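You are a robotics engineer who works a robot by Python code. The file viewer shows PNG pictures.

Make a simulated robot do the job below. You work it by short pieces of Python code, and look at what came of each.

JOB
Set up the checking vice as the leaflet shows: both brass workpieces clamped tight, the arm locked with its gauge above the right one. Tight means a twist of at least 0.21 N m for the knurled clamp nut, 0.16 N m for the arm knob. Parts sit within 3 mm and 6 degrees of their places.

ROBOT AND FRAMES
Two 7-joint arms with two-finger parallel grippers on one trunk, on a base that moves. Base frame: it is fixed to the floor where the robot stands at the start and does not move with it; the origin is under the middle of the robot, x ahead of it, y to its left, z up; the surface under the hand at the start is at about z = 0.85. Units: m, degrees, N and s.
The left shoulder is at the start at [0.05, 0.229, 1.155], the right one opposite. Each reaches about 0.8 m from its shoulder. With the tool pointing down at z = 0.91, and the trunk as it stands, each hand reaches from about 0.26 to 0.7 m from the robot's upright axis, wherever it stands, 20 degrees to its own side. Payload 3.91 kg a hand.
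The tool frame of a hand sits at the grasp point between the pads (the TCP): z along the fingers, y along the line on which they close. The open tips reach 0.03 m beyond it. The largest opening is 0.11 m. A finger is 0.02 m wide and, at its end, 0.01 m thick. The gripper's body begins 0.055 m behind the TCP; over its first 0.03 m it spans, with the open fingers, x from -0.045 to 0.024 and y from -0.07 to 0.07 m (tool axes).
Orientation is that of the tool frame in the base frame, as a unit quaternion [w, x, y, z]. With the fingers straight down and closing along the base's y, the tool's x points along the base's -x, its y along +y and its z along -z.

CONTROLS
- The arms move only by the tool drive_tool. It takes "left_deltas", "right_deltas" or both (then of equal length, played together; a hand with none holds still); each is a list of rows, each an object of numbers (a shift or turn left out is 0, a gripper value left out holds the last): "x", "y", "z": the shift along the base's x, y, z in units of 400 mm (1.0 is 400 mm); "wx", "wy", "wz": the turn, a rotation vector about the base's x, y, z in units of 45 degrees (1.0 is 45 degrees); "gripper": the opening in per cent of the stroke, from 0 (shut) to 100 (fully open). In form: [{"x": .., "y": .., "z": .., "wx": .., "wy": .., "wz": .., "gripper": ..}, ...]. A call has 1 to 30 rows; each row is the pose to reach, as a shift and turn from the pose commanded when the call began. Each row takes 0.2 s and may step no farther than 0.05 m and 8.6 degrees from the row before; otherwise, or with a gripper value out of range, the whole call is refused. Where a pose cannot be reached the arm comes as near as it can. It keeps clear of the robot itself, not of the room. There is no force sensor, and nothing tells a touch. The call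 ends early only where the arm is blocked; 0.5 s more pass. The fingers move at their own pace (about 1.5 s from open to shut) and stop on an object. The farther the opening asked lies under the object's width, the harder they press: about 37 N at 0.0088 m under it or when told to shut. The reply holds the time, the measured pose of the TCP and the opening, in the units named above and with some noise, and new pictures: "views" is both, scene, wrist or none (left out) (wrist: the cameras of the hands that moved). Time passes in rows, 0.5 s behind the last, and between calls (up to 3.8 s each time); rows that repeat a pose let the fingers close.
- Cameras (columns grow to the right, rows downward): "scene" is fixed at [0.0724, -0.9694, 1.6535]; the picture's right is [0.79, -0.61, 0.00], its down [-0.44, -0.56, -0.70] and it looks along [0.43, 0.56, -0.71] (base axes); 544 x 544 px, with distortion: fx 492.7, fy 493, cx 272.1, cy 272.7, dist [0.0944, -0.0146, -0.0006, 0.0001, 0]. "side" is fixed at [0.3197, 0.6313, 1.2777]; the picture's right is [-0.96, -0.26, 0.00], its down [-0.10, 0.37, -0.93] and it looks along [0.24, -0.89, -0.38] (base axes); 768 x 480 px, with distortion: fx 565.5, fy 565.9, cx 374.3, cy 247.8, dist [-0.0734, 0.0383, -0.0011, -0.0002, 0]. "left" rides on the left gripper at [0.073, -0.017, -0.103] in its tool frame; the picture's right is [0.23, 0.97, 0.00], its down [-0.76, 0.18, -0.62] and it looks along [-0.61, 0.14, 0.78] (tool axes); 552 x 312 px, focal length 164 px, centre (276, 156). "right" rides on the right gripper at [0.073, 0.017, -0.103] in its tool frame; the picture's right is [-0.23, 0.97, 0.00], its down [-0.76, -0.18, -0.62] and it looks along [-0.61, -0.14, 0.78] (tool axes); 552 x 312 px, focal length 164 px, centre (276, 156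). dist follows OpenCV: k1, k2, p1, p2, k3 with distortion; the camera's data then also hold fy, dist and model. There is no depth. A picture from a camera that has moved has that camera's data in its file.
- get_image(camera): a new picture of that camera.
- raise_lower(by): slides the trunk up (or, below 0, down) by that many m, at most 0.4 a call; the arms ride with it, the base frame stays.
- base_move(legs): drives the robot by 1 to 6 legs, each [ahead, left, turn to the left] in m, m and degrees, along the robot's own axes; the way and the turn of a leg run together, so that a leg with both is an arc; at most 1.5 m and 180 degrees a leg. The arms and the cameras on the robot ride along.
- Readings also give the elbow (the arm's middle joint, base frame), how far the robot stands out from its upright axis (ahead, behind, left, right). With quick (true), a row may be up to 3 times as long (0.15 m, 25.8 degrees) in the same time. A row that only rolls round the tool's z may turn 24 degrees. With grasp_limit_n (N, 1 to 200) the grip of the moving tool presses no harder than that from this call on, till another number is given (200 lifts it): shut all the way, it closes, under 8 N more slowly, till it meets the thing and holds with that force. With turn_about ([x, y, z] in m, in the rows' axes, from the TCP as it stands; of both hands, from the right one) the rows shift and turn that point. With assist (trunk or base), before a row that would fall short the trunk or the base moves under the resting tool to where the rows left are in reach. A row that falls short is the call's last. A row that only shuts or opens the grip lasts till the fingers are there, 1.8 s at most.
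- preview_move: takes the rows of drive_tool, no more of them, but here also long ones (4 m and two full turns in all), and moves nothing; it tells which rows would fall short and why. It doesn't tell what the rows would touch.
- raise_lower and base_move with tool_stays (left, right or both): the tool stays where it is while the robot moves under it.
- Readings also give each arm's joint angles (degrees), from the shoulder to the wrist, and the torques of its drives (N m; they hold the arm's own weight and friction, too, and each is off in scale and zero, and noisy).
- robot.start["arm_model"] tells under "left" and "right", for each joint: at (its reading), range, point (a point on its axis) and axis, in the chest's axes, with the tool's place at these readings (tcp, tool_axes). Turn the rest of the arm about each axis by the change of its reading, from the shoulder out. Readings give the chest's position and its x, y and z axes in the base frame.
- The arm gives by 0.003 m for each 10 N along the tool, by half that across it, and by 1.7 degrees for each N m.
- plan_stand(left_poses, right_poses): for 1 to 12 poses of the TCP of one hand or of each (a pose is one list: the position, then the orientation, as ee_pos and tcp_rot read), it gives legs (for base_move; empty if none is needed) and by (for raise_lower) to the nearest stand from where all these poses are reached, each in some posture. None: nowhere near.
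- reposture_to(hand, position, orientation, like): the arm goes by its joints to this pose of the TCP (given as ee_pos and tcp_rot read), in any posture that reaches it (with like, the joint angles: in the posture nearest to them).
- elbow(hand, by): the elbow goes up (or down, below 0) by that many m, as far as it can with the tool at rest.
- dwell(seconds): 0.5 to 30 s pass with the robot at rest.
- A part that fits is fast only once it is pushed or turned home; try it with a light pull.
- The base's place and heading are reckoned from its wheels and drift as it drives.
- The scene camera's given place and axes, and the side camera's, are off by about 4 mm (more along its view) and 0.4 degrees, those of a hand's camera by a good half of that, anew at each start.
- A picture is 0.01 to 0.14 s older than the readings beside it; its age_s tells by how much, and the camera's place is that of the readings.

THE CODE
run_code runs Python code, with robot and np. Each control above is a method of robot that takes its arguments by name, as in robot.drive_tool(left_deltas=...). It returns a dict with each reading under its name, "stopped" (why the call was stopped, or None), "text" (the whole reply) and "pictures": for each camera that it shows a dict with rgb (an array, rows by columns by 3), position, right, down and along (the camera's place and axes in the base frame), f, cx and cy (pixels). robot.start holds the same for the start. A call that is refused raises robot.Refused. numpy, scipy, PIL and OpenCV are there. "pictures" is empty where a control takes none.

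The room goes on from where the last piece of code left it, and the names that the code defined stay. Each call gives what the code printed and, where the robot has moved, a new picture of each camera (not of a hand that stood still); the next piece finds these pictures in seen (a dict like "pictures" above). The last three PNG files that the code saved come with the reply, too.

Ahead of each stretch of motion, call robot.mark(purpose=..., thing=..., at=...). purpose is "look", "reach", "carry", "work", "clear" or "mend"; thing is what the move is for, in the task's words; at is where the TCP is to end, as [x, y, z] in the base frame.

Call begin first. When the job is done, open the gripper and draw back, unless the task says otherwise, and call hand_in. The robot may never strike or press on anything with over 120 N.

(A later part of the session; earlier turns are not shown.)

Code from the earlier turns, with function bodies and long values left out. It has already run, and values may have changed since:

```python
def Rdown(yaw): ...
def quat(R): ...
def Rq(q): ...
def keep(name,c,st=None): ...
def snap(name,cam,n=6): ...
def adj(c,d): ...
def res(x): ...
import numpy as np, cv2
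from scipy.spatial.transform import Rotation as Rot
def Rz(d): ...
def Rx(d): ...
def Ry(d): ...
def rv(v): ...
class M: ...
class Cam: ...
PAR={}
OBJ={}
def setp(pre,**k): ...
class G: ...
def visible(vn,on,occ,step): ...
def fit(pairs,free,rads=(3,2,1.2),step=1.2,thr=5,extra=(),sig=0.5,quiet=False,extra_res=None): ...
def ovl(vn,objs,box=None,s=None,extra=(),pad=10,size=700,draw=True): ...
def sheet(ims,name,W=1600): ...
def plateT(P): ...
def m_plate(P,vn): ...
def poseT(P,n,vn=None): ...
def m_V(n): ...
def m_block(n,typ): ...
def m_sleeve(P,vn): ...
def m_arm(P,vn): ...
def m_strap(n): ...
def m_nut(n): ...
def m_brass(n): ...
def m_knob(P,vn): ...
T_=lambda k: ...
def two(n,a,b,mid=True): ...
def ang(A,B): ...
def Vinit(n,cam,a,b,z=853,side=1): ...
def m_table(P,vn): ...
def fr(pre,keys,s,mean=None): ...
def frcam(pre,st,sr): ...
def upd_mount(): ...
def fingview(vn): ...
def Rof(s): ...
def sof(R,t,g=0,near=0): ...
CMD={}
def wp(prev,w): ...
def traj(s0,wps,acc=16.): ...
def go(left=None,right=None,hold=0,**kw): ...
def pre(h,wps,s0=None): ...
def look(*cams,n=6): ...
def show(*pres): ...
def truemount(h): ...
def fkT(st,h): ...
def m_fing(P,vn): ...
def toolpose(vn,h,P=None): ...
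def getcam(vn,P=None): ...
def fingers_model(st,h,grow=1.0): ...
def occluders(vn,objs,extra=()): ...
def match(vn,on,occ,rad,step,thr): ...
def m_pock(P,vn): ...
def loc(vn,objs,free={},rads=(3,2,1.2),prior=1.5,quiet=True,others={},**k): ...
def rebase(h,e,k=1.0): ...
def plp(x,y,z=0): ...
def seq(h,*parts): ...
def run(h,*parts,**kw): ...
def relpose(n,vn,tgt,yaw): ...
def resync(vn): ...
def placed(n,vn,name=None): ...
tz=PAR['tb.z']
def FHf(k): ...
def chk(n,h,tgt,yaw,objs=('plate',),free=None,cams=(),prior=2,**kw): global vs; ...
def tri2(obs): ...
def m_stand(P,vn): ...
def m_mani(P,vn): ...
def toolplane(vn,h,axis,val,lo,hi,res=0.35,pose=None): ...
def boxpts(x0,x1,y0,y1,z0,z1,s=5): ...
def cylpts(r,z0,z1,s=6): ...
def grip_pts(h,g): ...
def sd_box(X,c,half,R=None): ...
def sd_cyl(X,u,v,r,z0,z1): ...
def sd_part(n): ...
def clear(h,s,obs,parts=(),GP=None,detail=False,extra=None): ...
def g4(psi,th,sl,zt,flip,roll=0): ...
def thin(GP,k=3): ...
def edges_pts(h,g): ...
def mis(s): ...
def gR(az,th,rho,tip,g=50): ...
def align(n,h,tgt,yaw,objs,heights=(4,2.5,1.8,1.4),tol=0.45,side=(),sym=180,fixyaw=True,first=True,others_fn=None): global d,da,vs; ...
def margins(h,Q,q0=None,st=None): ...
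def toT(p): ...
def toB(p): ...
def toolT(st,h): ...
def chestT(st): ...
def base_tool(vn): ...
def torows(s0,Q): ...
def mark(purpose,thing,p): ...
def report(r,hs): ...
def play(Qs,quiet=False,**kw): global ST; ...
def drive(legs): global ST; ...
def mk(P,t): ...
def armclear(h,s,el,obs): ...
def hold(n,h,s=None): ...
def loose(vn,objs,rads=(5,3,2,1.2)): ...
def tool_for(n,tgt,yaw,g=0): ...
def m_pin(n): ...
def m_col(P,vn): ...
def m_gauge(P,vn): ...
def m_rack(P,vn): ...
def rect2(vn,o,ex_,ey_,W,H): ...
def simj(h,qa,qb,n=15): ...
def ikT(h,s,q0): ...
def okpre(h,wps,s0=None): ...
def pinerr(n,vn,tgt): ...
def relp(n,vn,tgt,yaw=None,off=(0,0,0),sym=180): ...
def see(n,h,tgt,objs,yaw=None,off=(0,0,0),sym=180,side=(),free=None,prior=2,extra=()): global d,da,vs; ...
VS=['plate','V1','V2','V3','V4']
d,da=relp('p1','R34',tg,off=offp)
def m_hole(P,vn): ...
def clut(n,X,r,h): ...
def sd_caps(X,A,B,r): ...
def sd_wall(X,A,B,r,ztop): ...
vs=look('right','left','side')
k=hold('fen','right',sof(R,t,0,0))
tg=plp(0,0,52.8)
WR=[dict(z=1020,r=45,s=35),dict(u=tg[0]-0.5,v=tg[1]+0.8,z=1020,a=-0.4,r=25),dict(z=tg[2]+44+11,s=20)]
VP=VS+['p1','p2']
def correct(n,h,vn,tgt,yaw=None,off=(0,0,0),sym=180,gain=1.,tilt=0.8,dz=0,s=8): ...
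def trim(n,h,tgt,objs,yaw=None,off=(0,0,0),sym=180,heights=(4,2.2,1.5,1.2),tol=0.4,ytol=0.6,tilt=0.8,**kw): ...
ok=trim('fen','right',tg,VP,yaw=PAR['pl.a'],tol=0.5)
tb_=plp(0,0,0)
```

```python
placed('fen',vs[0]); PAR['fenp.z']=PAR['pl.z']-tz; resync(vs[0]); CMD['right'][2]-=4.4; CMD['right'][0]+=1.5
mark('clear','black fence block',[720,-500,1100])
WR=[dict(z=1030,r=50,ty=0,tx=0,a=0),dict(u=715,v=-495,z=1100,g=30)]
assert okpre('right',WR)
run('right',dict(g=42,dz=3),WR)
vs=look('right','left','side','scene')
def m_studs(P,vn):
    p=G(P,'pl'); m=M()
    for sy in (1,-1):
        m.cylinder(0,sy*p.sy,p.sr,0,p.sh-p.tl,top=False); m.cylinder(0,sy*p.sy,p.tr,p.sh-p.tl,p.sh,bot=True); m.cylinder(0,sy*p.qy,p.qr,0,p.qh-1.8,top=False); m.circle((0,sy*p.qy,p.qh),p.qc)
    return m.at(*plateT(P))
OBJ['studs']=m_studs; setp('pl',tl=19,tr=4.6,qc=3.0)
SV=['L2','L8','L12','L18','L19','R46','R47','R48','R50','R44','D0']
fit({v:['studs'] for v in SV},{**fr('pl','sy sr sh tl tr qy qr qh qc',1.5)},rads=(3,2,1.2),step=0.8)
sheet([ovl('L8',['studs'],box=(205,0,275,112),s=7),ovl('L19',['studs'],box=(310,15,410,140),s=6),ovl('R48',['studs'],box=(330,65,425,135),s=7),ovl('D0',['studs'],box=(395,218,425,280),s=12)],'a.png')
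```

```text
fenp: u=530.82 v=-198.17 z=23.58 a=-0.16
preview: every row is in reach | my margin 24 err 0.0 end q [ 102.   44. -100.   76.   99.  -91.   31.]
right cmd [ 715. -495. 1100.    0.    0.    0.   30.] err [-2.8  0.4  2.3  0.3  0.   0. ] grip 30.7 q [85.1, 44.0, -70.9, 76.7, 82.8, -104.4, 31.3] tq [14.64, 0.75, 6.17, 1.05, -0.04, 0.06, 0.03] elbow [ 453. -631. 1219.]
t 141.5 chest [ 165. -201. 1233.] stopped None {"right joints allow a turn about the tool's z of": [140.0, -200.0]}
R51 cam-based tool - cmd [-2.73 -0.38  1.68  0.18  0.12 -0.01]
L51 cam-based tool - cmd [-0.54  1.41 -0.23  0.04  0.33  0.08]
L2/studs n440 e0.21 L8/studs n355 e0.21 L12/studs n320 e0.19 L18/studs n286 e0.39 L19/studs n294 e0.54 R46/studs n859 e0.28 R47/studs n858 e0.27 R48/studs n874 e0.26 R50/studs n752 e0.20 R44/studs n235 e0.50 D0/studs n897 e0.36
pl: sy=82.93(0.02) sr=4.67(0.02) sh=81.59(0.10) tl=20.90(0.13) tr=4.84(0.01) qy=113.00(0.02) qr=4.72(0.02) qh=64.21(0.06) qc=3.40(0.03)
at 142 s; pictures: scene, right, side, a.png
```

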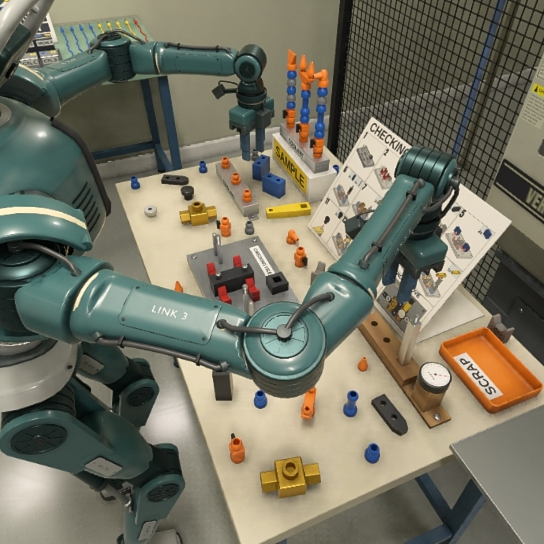

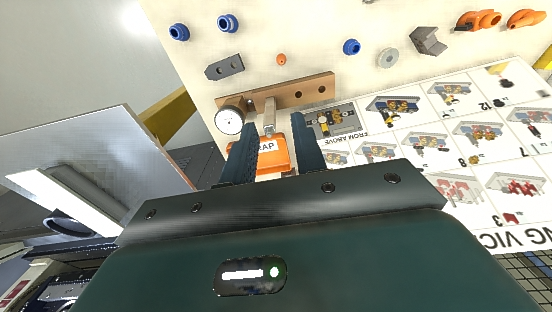

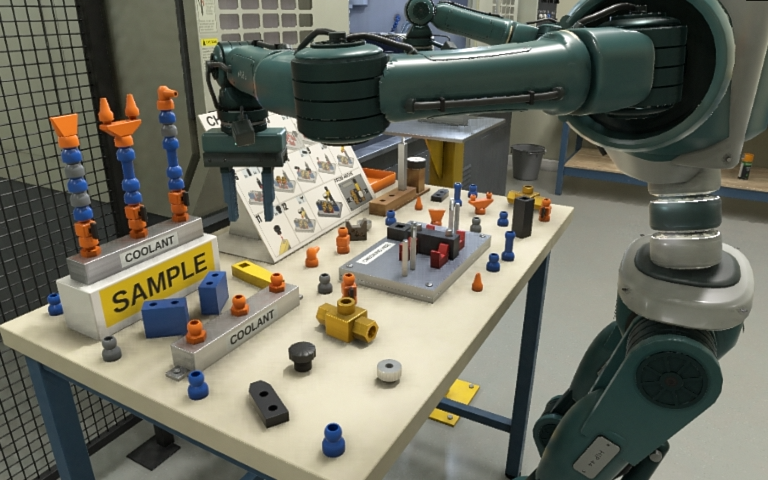

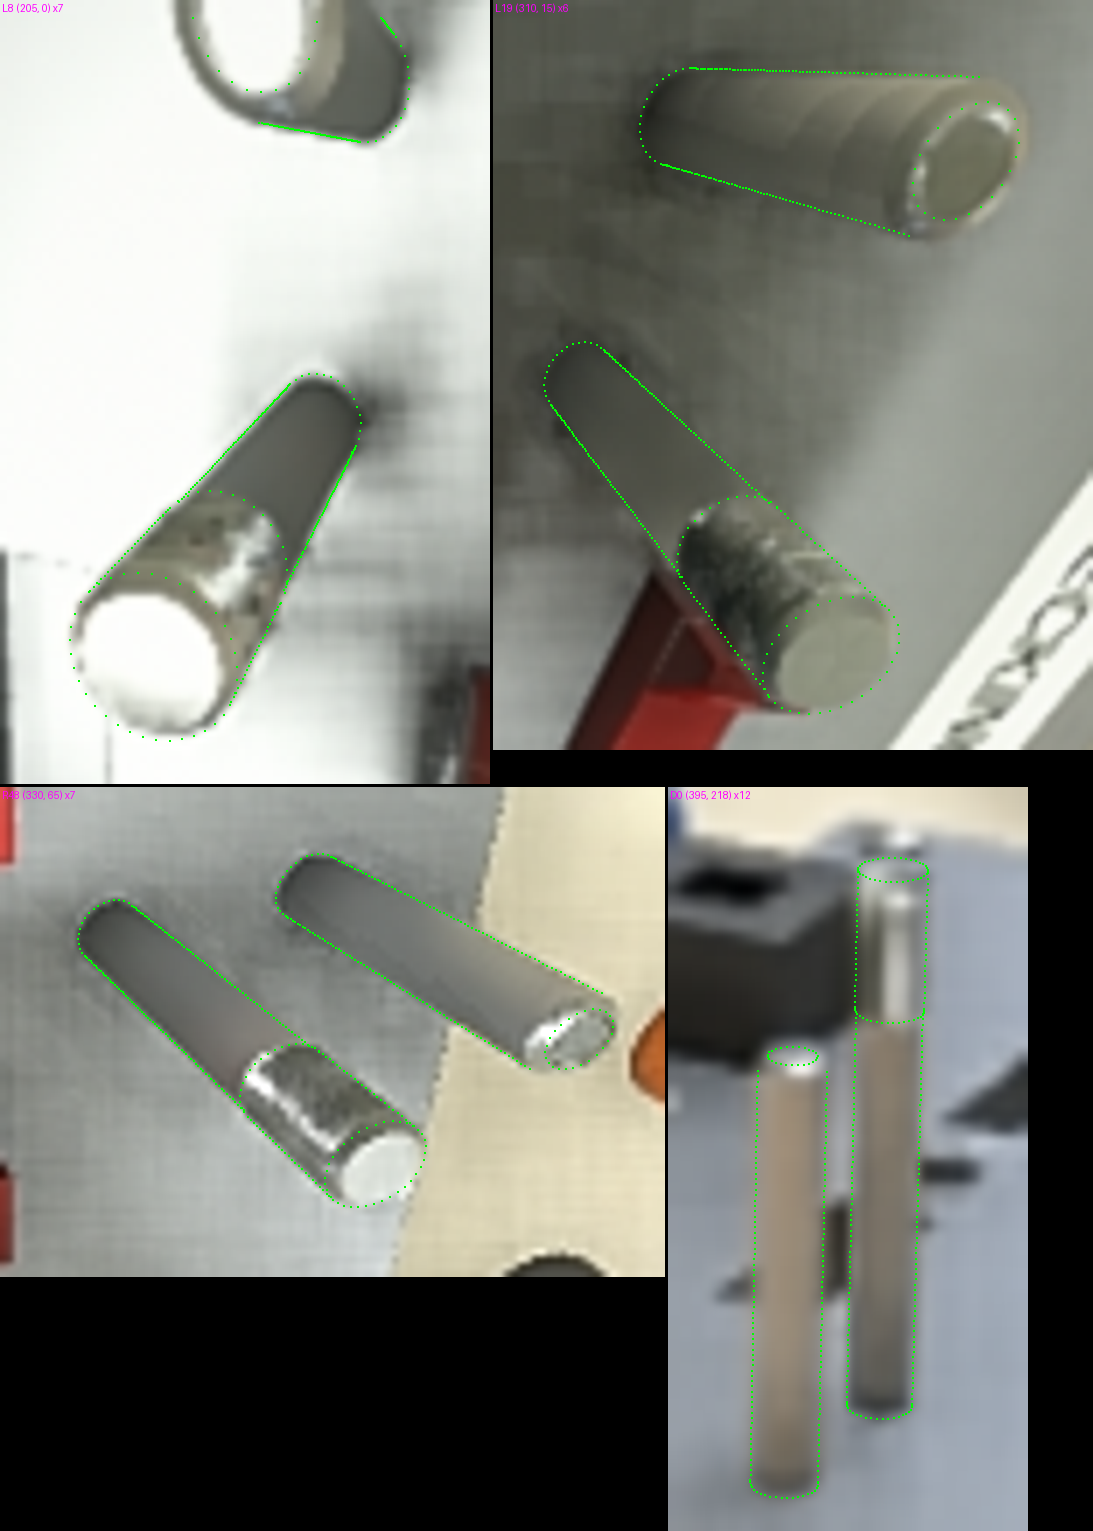

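```python
e=loc('R51',['rack','s2','n2','ga','col'],{},prior=2); resync('R51')
e=loc('L51',['plate','b1','b2','arm','stand','mani'],{}); resync('L51')
fit({'L17':['b1'],'L51':['b1','b2'],'L21':['b2'],'L26':['b2'],'D0':['b1','b2'],'R23':['b1','b2'],'L16':['b2']},{**fr('BL','L T H d r cx',1),**fr('b1','u v a',1),**fr('b2','u v a',1)},rads=(1.5,1.2,1),step=0.8,extra=['mani','stand'])
sheet([ovl('L51',['b1','b2'],s=7),ovl('L17',['b1'],s=8)],'a.png')
for n in ('b2','b1'):
    for a_ in (PAR[n+'.a'],PAR[n+'.a']-180):
        s=np.array([PAR[n+'.u'],PAR[n+'.v'],tz+52,a_,0,0,41]); print(n,round(a_),clear('left',s,['mani','stand','standmani','hoses','clutter'],['arm','b1' if n=='b2' else 'arm'],detail=3),np.round(margins('left',traj(CMD['left'],[dict(p=s[:3],a=a_)]))[-1][0]))
```

```text
R51 tool - cmd [-3.52 -0.64  1.58  0.15  0.04  0.08]
L51 tool - cmd [-0.39  0.38 -0.38 -0.03  0.3   0.06]
L17/b1 n509 e0.23 L51/b1 n487 e0.18 L51/b2 n470 e0.13 L21/b2 n509 e0.22 L26/b2 n507 e0.23 D0/b1 n467 e0.18 D0/b2 n530 e0.13 R23/b1 n512 e0.30 R23/b2 n503 e0.15 L16/b2 n185 e0.08
BL: L=59.42(0.09) T=27.46(0.08) H=47.07(0.06) d=14.99(0.08) r=5.02(0.06) cx=-0.22(0.10) 
b1: u=768.69(0.09) v=213.99(0.07) a=41.42(0.13) 
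b2: u=766.26(0.07) v=119.08(0.08) a=-61.62(0.14) 
b2 -62 [(('body', 'standmani'), 27.3), (('fing', 'stand'), 27.4), (('body', 'stand'), 27.6)] [ 75.  31. -88.  45.  85. -77. -47.]
b2 -242 [(('cam', 'hoses'), 4.6), (('stalk', 'hoses'), 20.2), (('body', 'standmani'), 27.3)] [  77.   31.  -94.   46.   89.  -75. -172.]
b1 41 [(('wrist', 'hoses'), 20.5), (('body', 'standmani'), 27.1), (('body', 'stand'), 28.2)] [ 74.  31. -83.  27.  85. -77.  37.]
b1 -139 [(('wrist', 'hoses'), 20.5), (('cam', 'hoses'), 21.2), (('body', 'stand'), 28.2)] [  75.   31.  -85.   27.   86.  -77. -143.]
at 142 s; pictures: a.png
```

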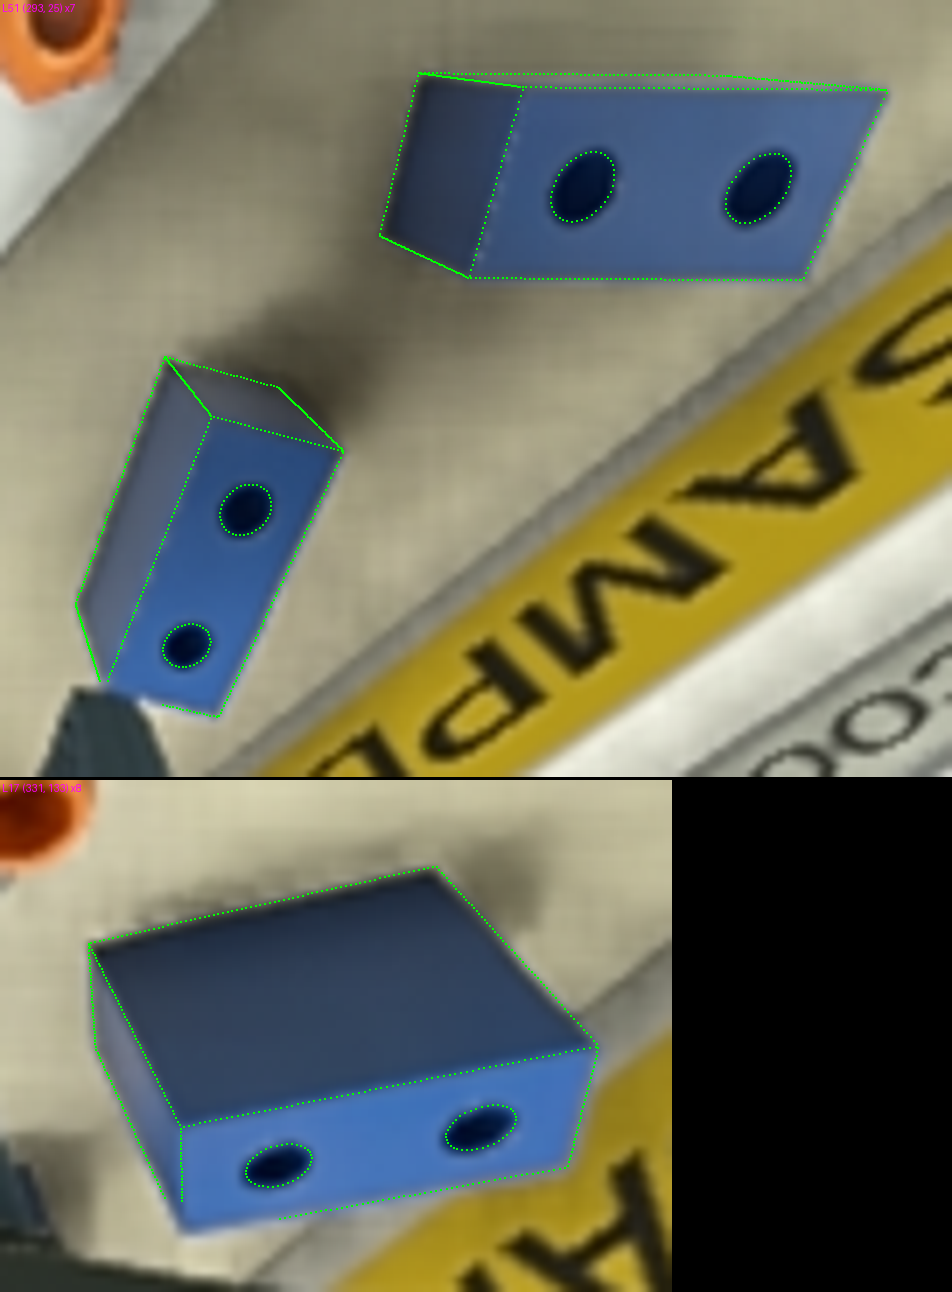

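```python
PAR['BL.cx']=0
def pick(n,h,s,wps,name,objs,extra=(),zero=('y','a'),**kw):
    """reach along wps to grasp pose s, shut, and note the part's seat in the hand"""
    global vs,k
    assert okpre(h,wps); mark('reach',name,s); run(h,wps,dict(g=0),**kw)
    vs=look(h); loc(vs[0],objs,{},extra=[n]+list(extra)); R,t=toolpose(vs[0],h); k=hold(n,h,sof(R,t,0,s[3])); PAR[k+'.ty']=-s[4]
    if 'y' in zero: PAR[k+'.y']=0
    if 'a' in zero: PAR[k+'.a']=90*round(PAR[k+'.a']/90)
    show(k); resync(vs[0]); return k
sg=np.array([PAR['b2.u'],PAR['b2.v'],tz+52,PAR['b2.a'],0,0,41])
k=pick('b2','left',sg,[dict(u=sg[0],v=sg[1],z=985,a=sg[3],g=41,r=30,s=35),dict(z=sg[2],s=25)],'blue riser block 1',['mani','stand','b1'])
tg=plp(0,-98,82); VF=['plate','V1','V2','V3','V4','fen']
mark('carry','blue riser block 1',plp(0,-98,52))
WL=[dict(du=-10,z=1040,r=60,s=40),dict(u=tg[0],v=tg[1]-0.5,z=1045,a=-89.9,r=20),dict(z=tg[2]+52+11,s=15)]
assert okpre('left',WL); run('left',WL)
see('b2','left',tg,VF,yaw=PAR['pl.a']+90,side=('side','scene'),free=FHf(k),extra=['p1','p2']); show(k)
sheet([ovl(vs[0],VF+['b2'],box=(150,0,420,190),s=4),ovl(vs[1],['b2','studs'],s=5,pad=8),ovl(vs[2],['b2'],s=8)],'a.png')
```

```text
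preview: every row is in reach | my margin 26 err 0.0 end q [ 75.  31. -88.  45.  85. -77. -47.]
left cmd [766.3 119.1 902.  -61.6   0.    0.    0. ] err [-0.2  0.4 -0.8  0.1  0.3 -0.1] grip 27.9 q [73.4, 30.7, -84.1, 44.8, 81.5, -78.2, -47.5] tq [16.64, 1.63, 3.74, -0.29, 0.35, 0.07, -0.01] elbow [ 478.  173. 1154.]
t 144.0 chest [ 165. -201. 1233.] stopped None {"left joints allow a turn about the tool's z of": [120.0, -220.0]}
L52 cam-based tool - cmd [ 1.13  1.   -1.26  0.14  0.36  0.17]
L52 tool - cmd [ 1.82  0.27 -1.47  0.14  0.52 -0.38]
hb2_52: x=0.17 y=0.00 z=50.55 a=0.00 ty=-0.00 tx=0.00
preview: every row is in reach | my margin 21 err 0.0 end q [ 94.  -2. -99.  91.  94. -81.   2.]
left cmd [ 531.  -296.9 1017.7  -89.9    0.     0.     0. ] err [-0.7  0.4  1.3  0.2  0.3 -0.2] grip 27.9 q [84.6, -1.4, -88.5, 91.4, 84.8, -92.2, 2.6] tq [13.44, -0.06, 6.34, -0.19, 0.38, 0.06, 0.0] elbow [ 523.    3. 1200.]
t 147.8 chest [ 166. -202. 1230.] stopped None {"left joints allow a turn about the tool's z of": [170.0, -170.0]}
L53 cam-based tool - cmd [-0.58 -0.39  0.75  0.28  0.35 -0.02]
L53 tool - cmd [-0.85 -0.91  0.95  0.25  0.31  0.04]
   b2 minus target [-0.91 -0.63 12.79] yaw 0.83 up axis [-0.39  0.02]
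hb2_52: x=0.51 y=-0.09 z=51.17 a=0.30 ty=-0.33 tx=-0.35
at 148 s; pictures: scene, left, side, a.png
```

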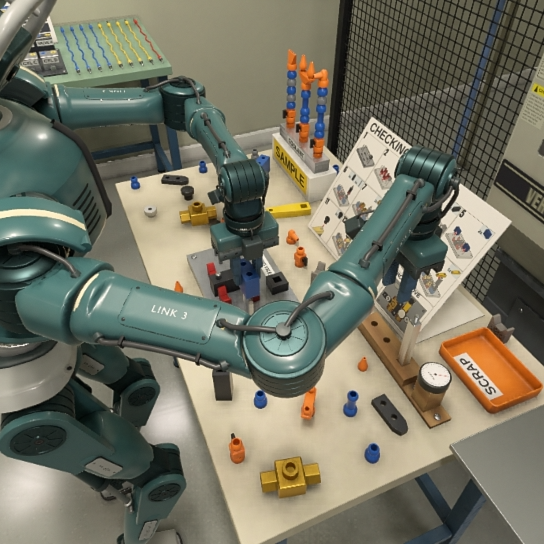

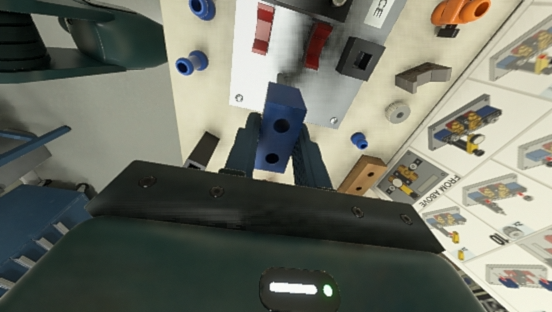

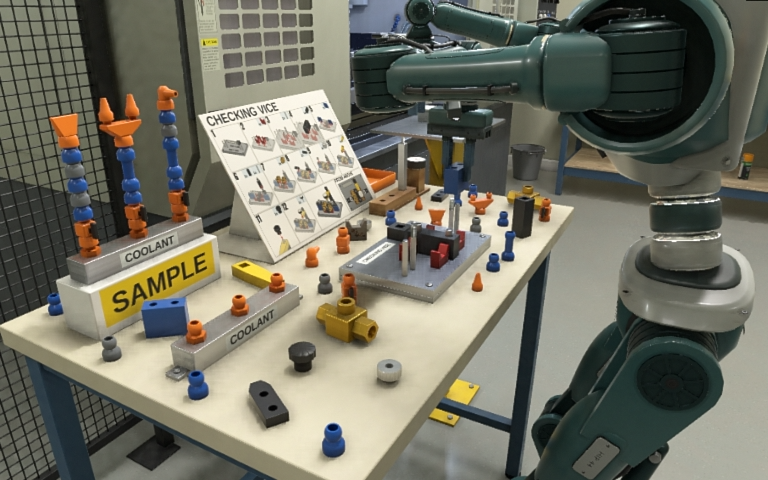

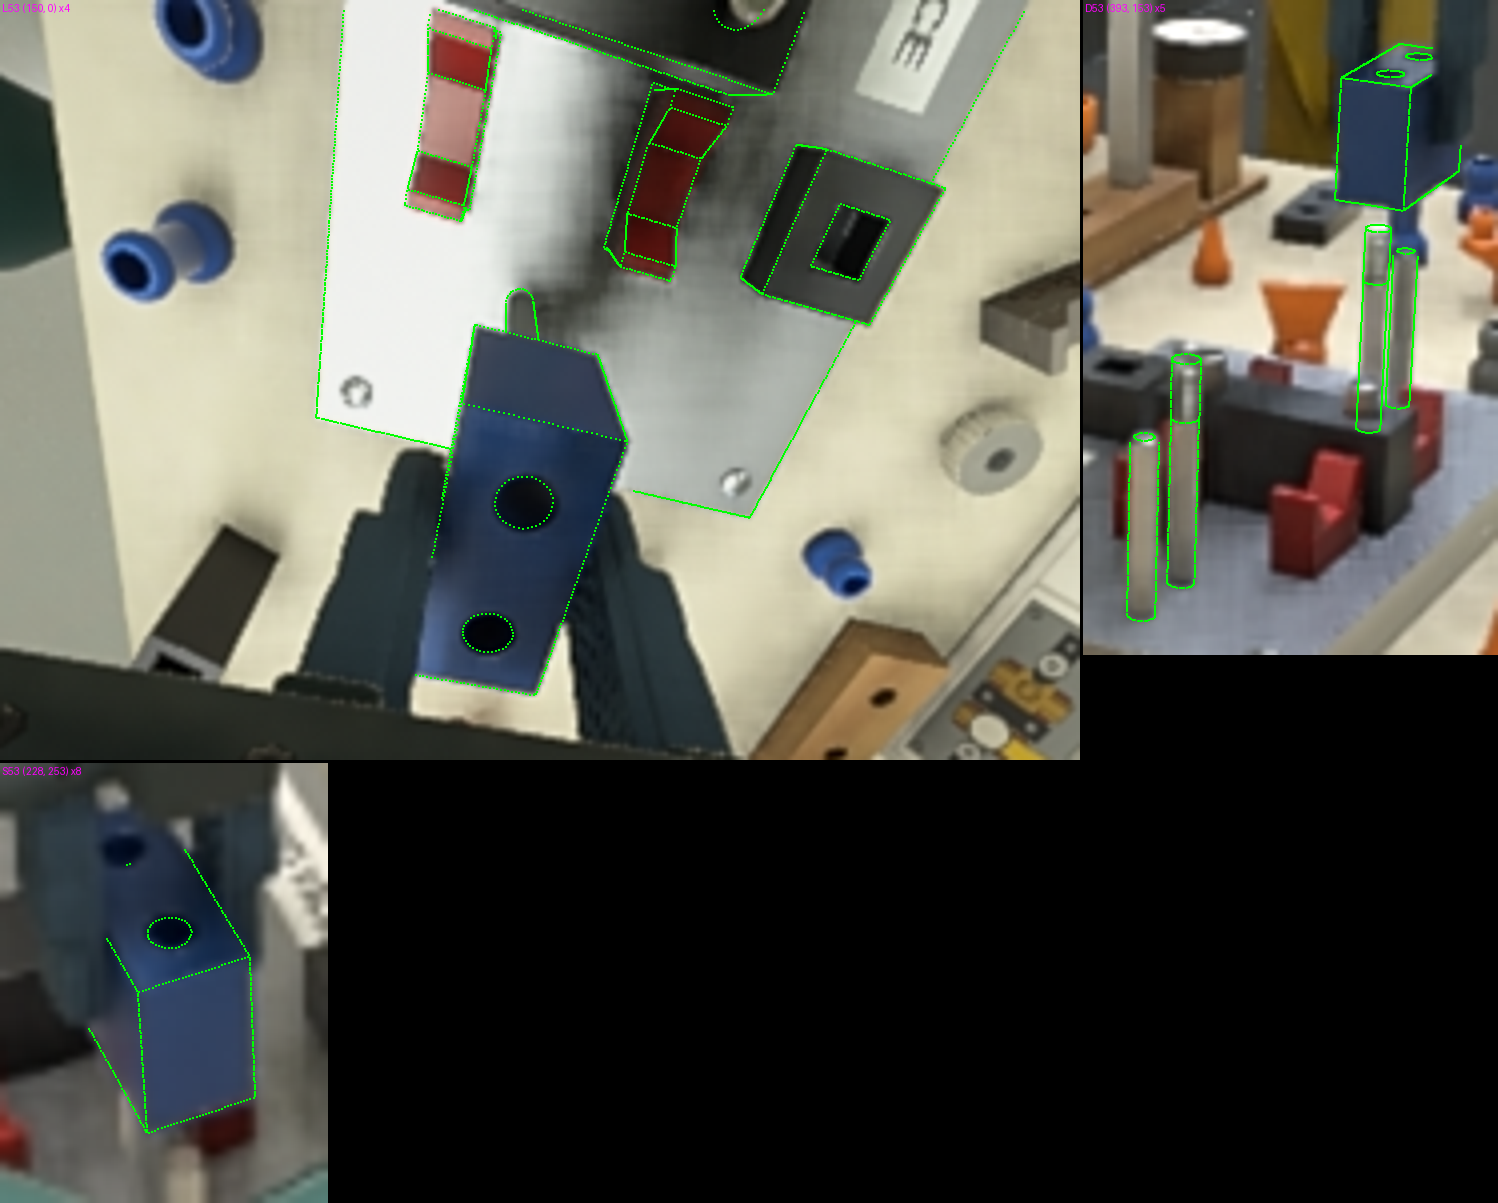

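```python
def slide(n,h,tgt,objs,yaw,stages,over=3,off=(0,0,0),sym=180,g=0.8,**kw):
    """go down in stages (heights of the part over tgt), re-centring and checking that it follows"""
    for i,hh in enumerate(stages):
        last=i==len(stages)-1; dz=hh-d[2]-(over if last else 0); n1=min(5,-dz/2)
        c=np.where(np.abs(d[:2])>0.3,-d[:2]*g,0)
        run(h,[dict(du=c[0],dv=c[1],dz=-n1,s=6,vc=6),dict(dz=dz+n1,s=8)],quiet=not last)
        see(n,h,tgt,objs,yaw,off,sym,prior=3,**kw)
        if d[2]>hh+2.2: print('NOT FOLLOWING'); return False
    return True
yw=PAR['pl.a']+90
ok=trim('b2','left',tg,VF,yaw=yw,tol=0.35,extra=['p1','p2'])
if ok:
    mark('work','blue riser block 1 down the stud and pin',plp(0,-98,51))
    run('left',[dict(dz=-d[2]-6,s=3.5)]); see('b2','left',tg,VF,yaw=yw,side=('side',),extra=['p1','p2'],prior=3)
    sheet([ovl(vs[0],VF+['b2'],box=(150,0,420,190),s=4),ovl(vs[1],['b2'],s=10,pad=12)],'a.png')
```

```text
L54 cam-based tool - cmd [-1.17  0.63  1.49  0.21  0.36  0.35]
L54 tool - cmd [-2.03 -0.92  0.8   0.21  0.32  0.42]
   b2 minus target [-0.94 -0.08  3.85] yaw -0.04 up axis [-0.46 -0.  ]
L55 cam-based tool - cmd [-1.28  1.16  0.49  0.26  0.31  0.2 ]
L55 tool - cmd [-1.33 -0.65  1.17  0.24  0.24  0.32]
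   b2 minus target [0.6  0.2  2.56] yaw -0.01 up axis [-0.36  0.07]
L56 cam-based tool - cmd [-0.62 -0.25  1.94  0.27  0.36  0.28]
L56 tool - cmd [-0.67 -0.43  1.44  0.26  0.31  0.37]
   b2 minus target [0.71 0.28 1.77] yaw 0.01 up axis [-0.41  0.  ]
L57 cam-based tool - cmd [-1.26 -0.14  1.17  0.31  0.37  0.37]
L57 tool - cmd [-0.82 -0.71  1.35  0.25  0.31  0.44]
   b2 minus target [-0.1  -0.29  1.11] yaw 0.01 up axis [-0.47  0.01]
left cmd [ 531.7 -296.8  998.5  -90.7    0.    -0.3    0. ] err [-1.1 -0.1  0.9  0.3  0.5  0.2] grip 27.9 q [82.8, -1.5, -90.1, 90.8, 83.0, -90.7, 1.5] tq [14.08, -1.77, 6.54, -0.21, 0.42, 0.32, 0.01] elbow [ 522.   -1. 1190.]
t 151.2 chest [ 166. -202. 1230.] stopped None {"left joints allow a turn about the tool's z of": [170.0, -180.0]}
L58 cam-based tool - cmd [-0.7   0.05  0.84  0.26  0.64  0.26]
L58 tool - cmd [-1.03 -1.3   0.61  0.29  0.51  0.35]
   b2 minus target [-0.37 -0.69 -6.73] yaw 0.05 up axis [-0.4 -0.2]
at 151 s; pictures: scene, left, side, a.png
```

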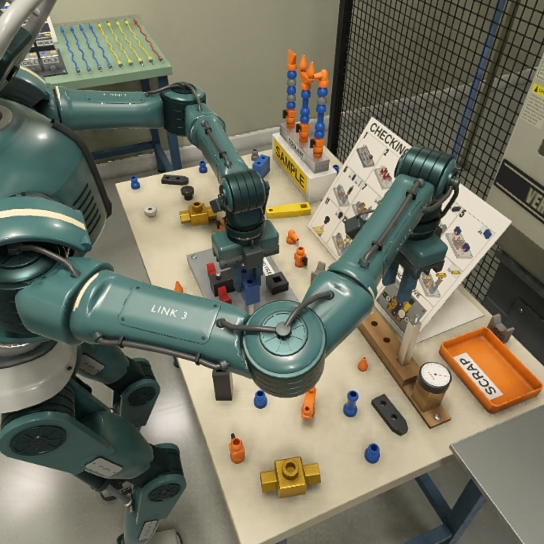

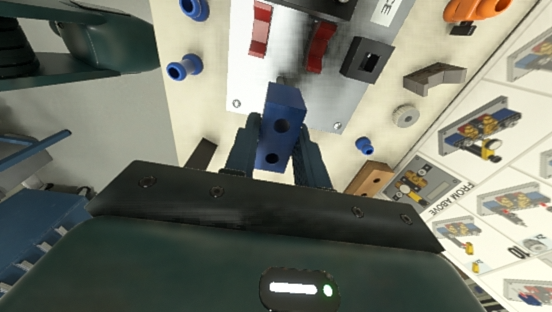

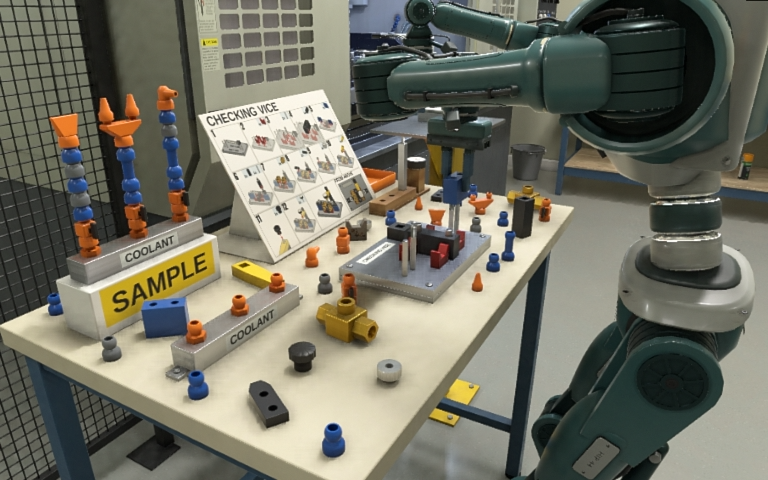

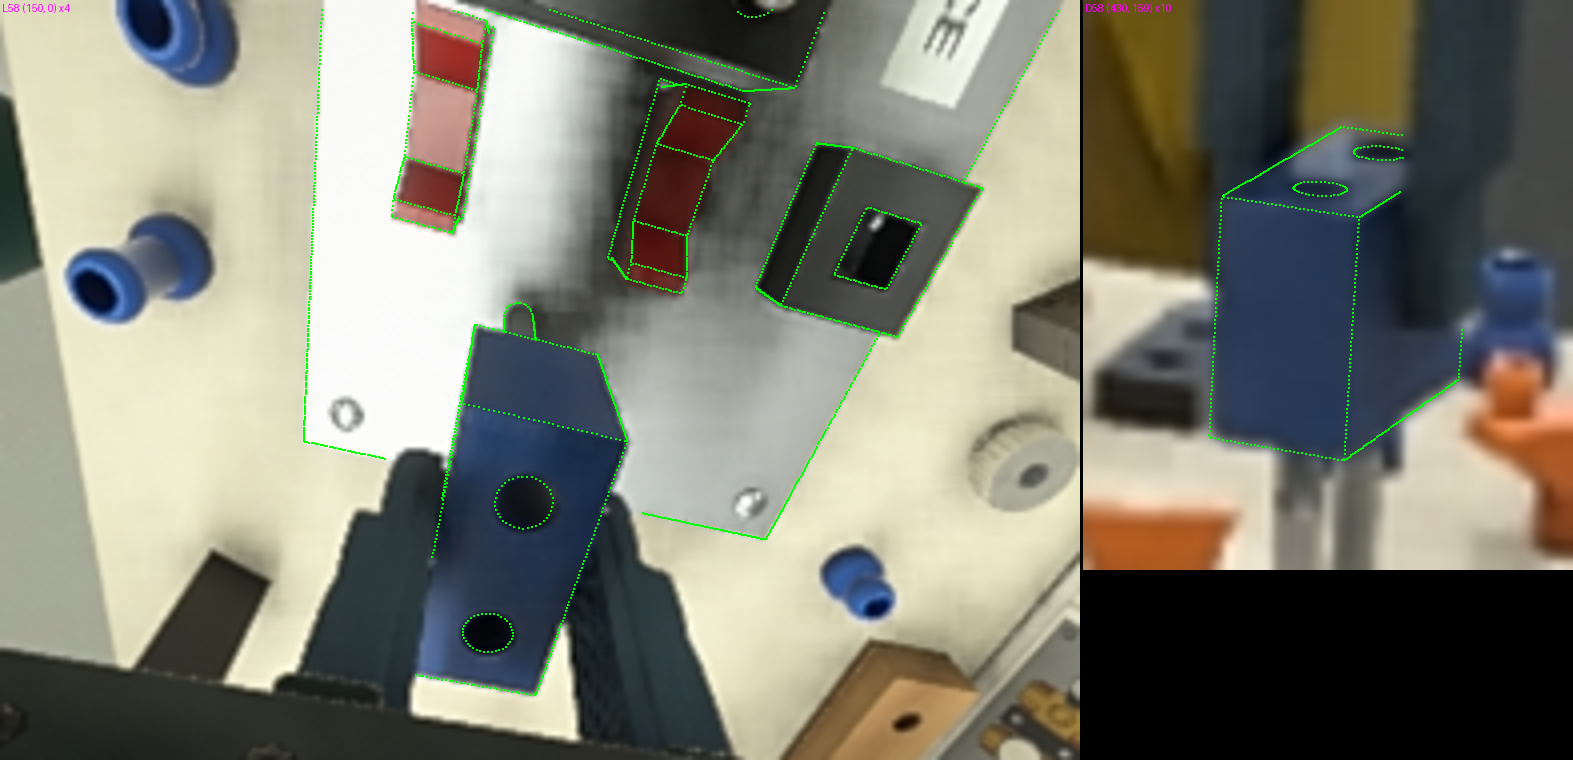

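```python
import inspect
tb_=plp(0,-98,0)
d,da=relp('b2',vs[0],tb_,yw)
mark('carry','blue riser',tb_+[0,0,51.2])
ok=slide('b2','left',tb_,VF,yw,stages=(58,),over=0,extra=['p1','p2'])
print(ok)
```

```text
b2 minus target [-0.37 -0.69 75.27] yaw 0.05 up axis [-0.4 -0.2]
left cmd [ 532.  -296.2  981.3  -90.7    0.    -0.3    0. ] err [-1.2  0.   0.3  0.3  0.4  0.2] grip 27.9 q [81.1, -1.2, -91.5, 90.5, 81.3, -89.1, 1.2] tq [13.67, -0.44, 6.33, -0.01, 0.31, 0.09, 0.0] elbow [ 519.    3. 1180.]
t 152.0 chest [ 166. -202. 1230.] stopped None {"left joints allow a turn about the tool's z of": [170.0, -180.0]}
L59 cam-based tool - cmd [-0.23 -0.27  0.66  0.19  0.25  0.3 ]
L59 tool - cmd [-1.36 -1.08  0.85  0.2   0.18  0.4 ]
   b2 minus target [-0.37 -0.22 58.24] yaw -0.05 up axis [-0.44  0.13]
True
at 152 s; pictures: scene, left, side
```

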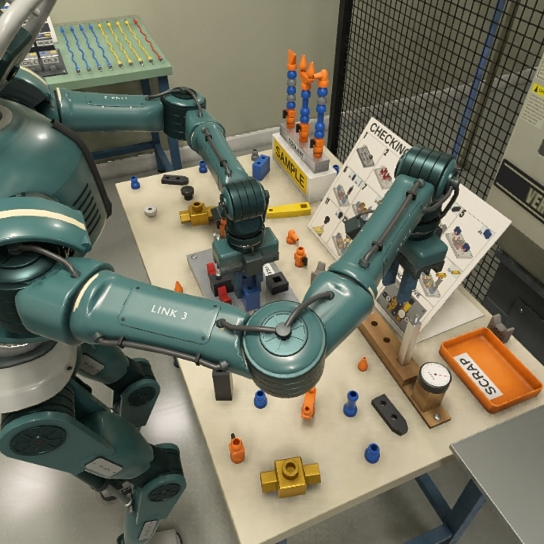

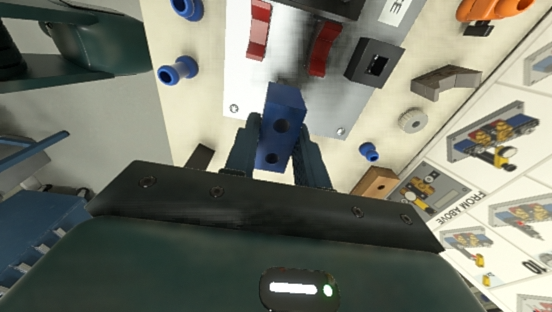

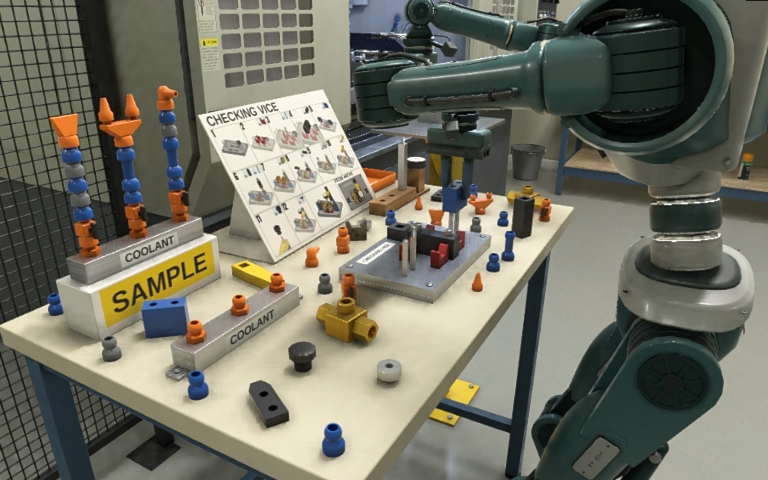

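```python
ok=slide('b2','left',tb_,VF,yw,stages=(28,0),over=2.5,extra=['p1','p2'])
print(ok)
```

```text
L60 cam-based tool - cmd [-0.87  0.1   0.93  0.28  0.5   0.22]
L60 tool - cmd [-0.8  -0.52  0.87  0.2   0.27  0.36]
   b2 minus target [ 0.45  0.43 28.02] yaw -0.04 up axis [-0.4   0.04]
left cmd [ 532.  -296.6  920.5  -90.7    0.    -0.3    0. ] err [-0.8  0.9  4.4  0.3  0.5  0.3] grip 27.9 q [75.7, -1.8, -96.0, 87.2, 75.8, -84.3, -0.3] tq [11.39, -0.67, 4.22, -0.05, 0.09, 0.36, -0.07] elbow [ 512.   -1. 1152.]
t 154.7 chest [ 165. -202. 1230.] stopped None {"left joints allow a turn about the tool's z of": [170.0, -190.0]}
L61 cam-based tool - cmd [0.09 0.47 4.11 0.3  0.39 0.52]
L61 tool - cmd [-0.42 -0.65  4.42  0.17  0.21  0.46]
   b2 minus target [ 0.56 -0.1   1.04] yaw -0.08 up axis [-0.49  0.11]
True
at 155 s; pictures: scene, left, side
```

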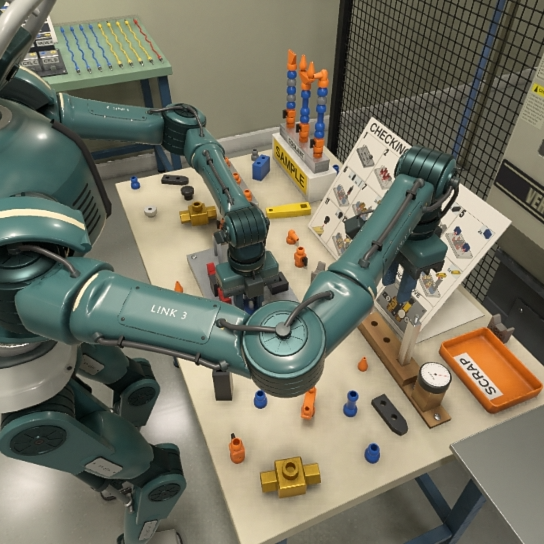

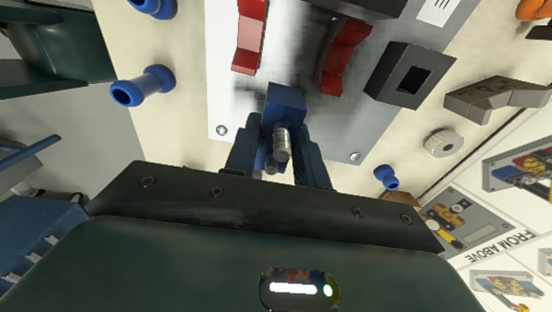

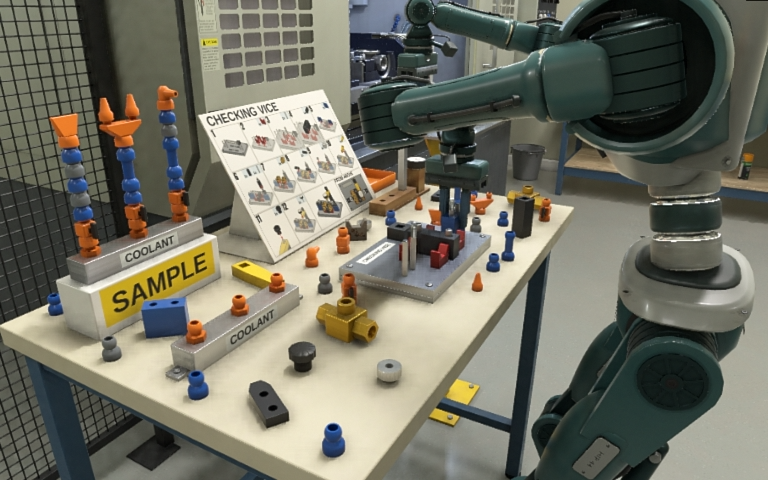

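```python
placed('b2',vs[0]); 
show('b1'); tz=PAR['tb.z']
sg=np.array([PAR['b1.u'],PAR['b1.v'],tz+52,PAR['b1.a'],0,0,41])
c=CMD['left']
wps=[dict(z=1015,s=30,r=25),dict(u=650,v=60,z=1020,a=0,r=60),dict(u=sg[0]-12,v=sg[1]-5,z=985,a=sg[3],r=20),dict(u=sg[0],v=sg[1],z=962)]
print(okpre('left',wps))
```

```text
b2p: u=531.60 v=-296.52 z=23.81 a=-90.26
b1: u=768.69 v=213.99 a=41.42
preview: every row is in reach | my margin 21 err 0.0 end q [ 82.  36. -90.  37.  90. -82.  42.]
True
at 155 s; pictures: scene, side
```

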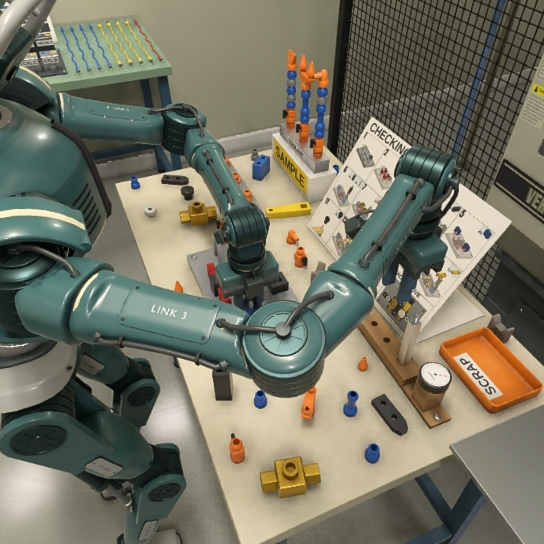

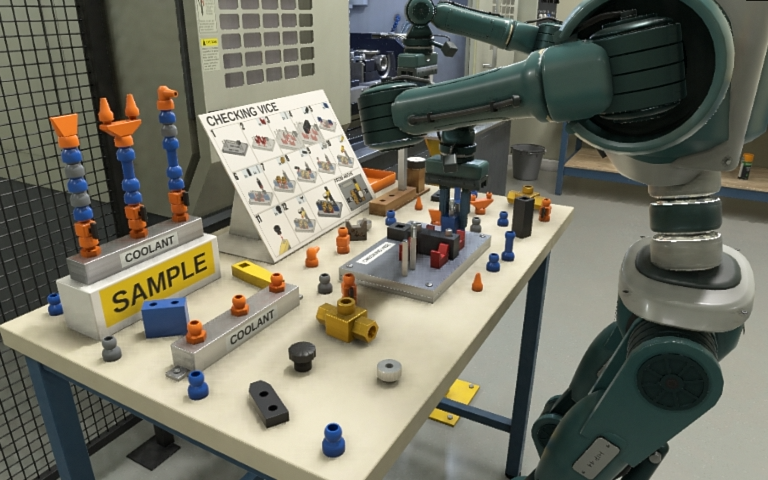

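```python
PAR['b2p.z']=22.7
Q=traj(CMD['left'],wps); obs=['table','leaflet','stand','standmani','hoses','mani','clutter']
Q[:,6]=41
print(min((clear('left',s,obs),i) for i,s in enumerate(Q)), clear('left',sg,obs,detail=3))
print(okpre('left',wps+[dict(z=sg[2])]))
if min(clear('left',s,obs) for s in Q)>12:
    mark('clear','blue riser',[c[0],c[1],1010])
    run('left',dict(g=41,dz=3),quiet=True)
    mark('reach','second blue riser',sg)
    run('left',wps)
    vs=look('left','side')
    loc(vs[0],['stand','mani','b1'],fr('b1','u v a',3),others={vs[1]:['b1']}); show('b1')
    sheet([ovl(vs[0],['stand','mani','b1'])]) if False else None
```

```text
(np.float64(21.062560929720163), 22) [(('wrist', 'hoses'), 20.5), (('fing', 'table'), 22.0), (('body', 'standmani'), 27.1)]
preview: every row is in reach | my margin 21 err 0.0 end q [ 75.  31. -86.  28.  87. -77.  37.]
True
left cmd [768.7 214.  962.   41.4   0.   -0.3  41. ] err [-1.2 -1.3  2.2 -0.3  0.5 -0.2] grip 40.4 q [78.2, 36.2, -79.8, 37.3, 82.4, -84.5, 41.5] tq [16.02, 2.05, 3.22, -0.06, 0.3, 0.12, 0.05] elbow [ 472.  197. 1185.]
t 160.6 chest [ 165. -202. 1237.] stopped None {"left joints allow a turn about the tool's z of": [210.0, -130.0]}
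L62 cam-based tool - cmd [-0.41 -1.41  1.32 -0.22  0.6   0.01]
L62 tool - cmd [-0.58 -2.98  2.26 -0.32  0.83 -0.12]
b1: u=768.84 v=213.94 a=41.66
at 161 s; pictures: scene, left, side
```

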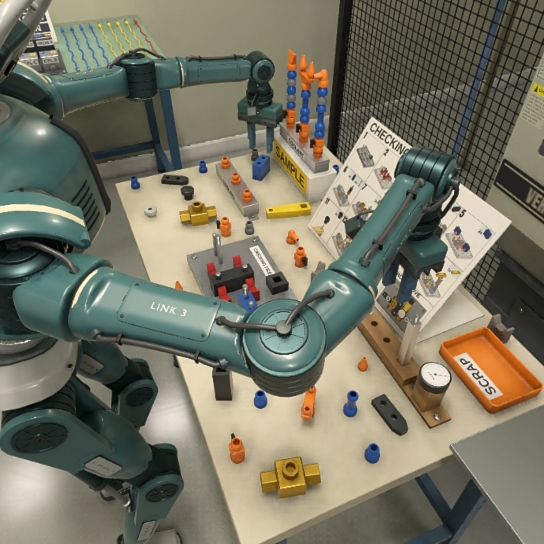

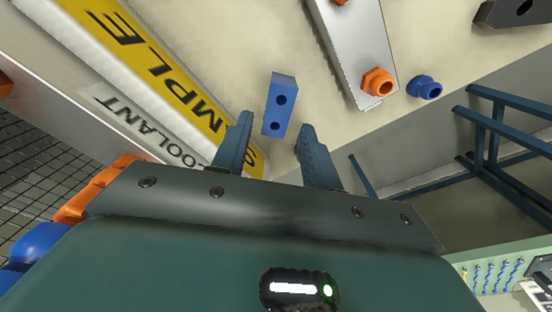

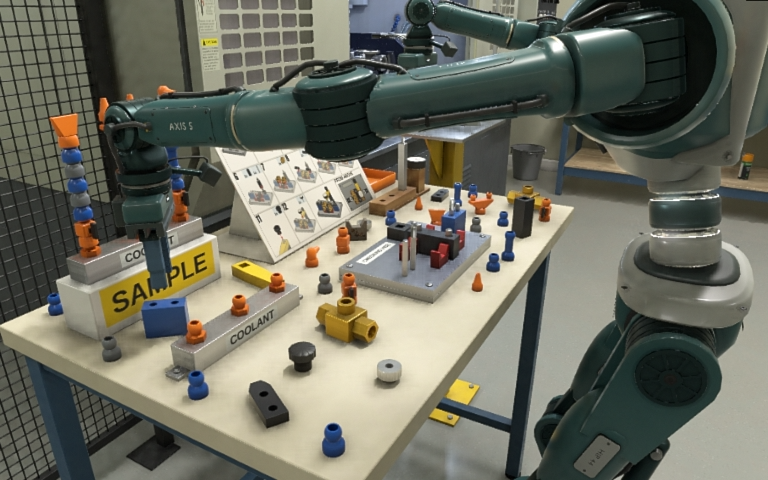

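```python
sg=np.array([PAR['b1.u']+0.4,PAR['b1.v']+2.2,tz+52-1.5,PAR['b1.a'],0,0,41])
k=pick('b1','left',sg,[dict(p=sg[:3],a=sg[3],s=25)],'second blue riser',['stand','mani'])
print(CMD['left'])
```

```text
preview: every row is in reach | my margin 22 err 0.0 end q [ 73.  30. -79.  24.  82. -77.  35.]
left cmd [769.2 216.1 900.5  41.7   0.   -0.3   0. ] err [-1.8 -0.8  0.6  0.2  0.5 -0. ] grip 27.9 q [72.7, 30.5, -78.4, 26.0, 81.6, -78.0, 36.3] tq [17.48, 1.44, 2.17, -0.31, 0.35, 0.15, 0.02] elbow [ 479.  172. 1158.]
t 162.3 chest [ 165. -202. 1237.] stopped None {"left joints allow a turn about the tool's z of": [200.0, -130.0]}
L63 cam-based tool - cmd [-1.2  -0.78  0.98 -0.    0.43  0.1 ]
L63 tool - cmd [-1.07 -2.63  0.47  0.02  0.87  0.37]
hb1_63: x=-1.58 y=0.00 z=50.95 a=0.00 ty=-0.00 tx=0.00
[768.1677 213.5083 900.9242  41.6605   0.0152  -0.3102   0.    ]
at 162 s; pictures: scene, left, side
```

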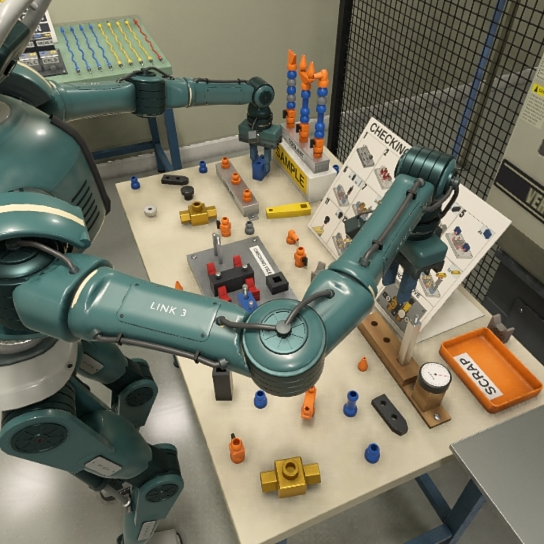

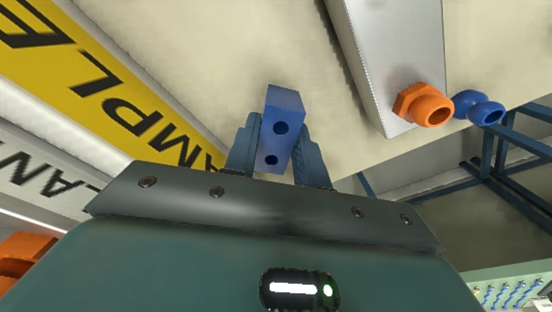

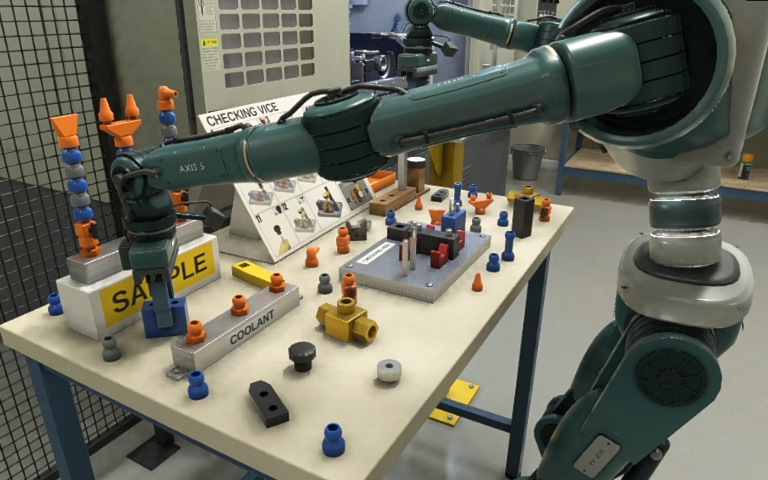

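```python
tg=plp(0,98,82); yw=PAR['pl.a']+90
st_=tool_for('b1',tg+[0,0,12],yw-180); print(st_)
c=CMD['left']
wps=[dict(du=-6,dv=-3,z=1000,s=35,r=40),dict(u=640,v=60,z=1035,a=-15,r=60),dict(u=st_[0],v=st_[1],z=st_[2]+6,a=st_[3],ty=st_[4],tx=st_[5],r=6),dict(z=st_[2],s=10)]
Q=traj(c,wps); print(min((round(clear('left',s,obs+['studs']),1),i) for i,s in enumerate(Q)))
if okpre('left',wps):
    mark('carry','second blue riser',plp(0,98,51))
    run('left',wps)
    see('b1','left',tg,VF+['b2'],yw,side=('side',),free=FHf(k),extra=['p1','p2']); show(k)
    sheet([ovl(vs[0],VF+['b1','b2'],extra=['p1','p2'],size=800),ovl(vs[1],['b1','studs'],size=500)],'a.png')
```

```text
[ 531.6652  -98.8478 1017.6691  -90.1804    0.        0.        0.    ]
(np.float64(22.2), 0)
preview: every row is in reach | my margin 25 err 0.0 end q [  93.   36. -100.  119.   89.  -82.   -7.]
left cmd [ 531.7  -98.8 1017.7  -90.2    0.     0.     0. ] err [ 0.2  2.1 -0.6  0.1  0.7 -0.2] grip 27.8 q [79.1, 35.8, -84.0, 119.1, 82.1, -94.7, -8.0] tq [12.21, 0.75, 5.58, 0.08, 0.27, 0.12, -0.03] elbow [ 472.  198. 1190.]
t 167.2 chest [ 165. -203. 1237.] stopped None {"left joints allow a turn about the tool's z of": [160.0, -180.0]}
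L64 cam-based tool - cmd [ 0.56  2.1  -0.42 -0.01  0.73  0.02]
L64 tool - cmd [-0.09  0.65 -0.35 -0.08  0.76  0.09]
   b1 minus target [ 0.08  1.17 11.32] yaw 0.22 up axis [-0.59 -0.05]
hb1_63: x=-1.74 y=0.09 z=51.26 a=0.31 ty=-0.71 tx=-0.49
at 167 s; pictures: scene, left, side, a.png
```

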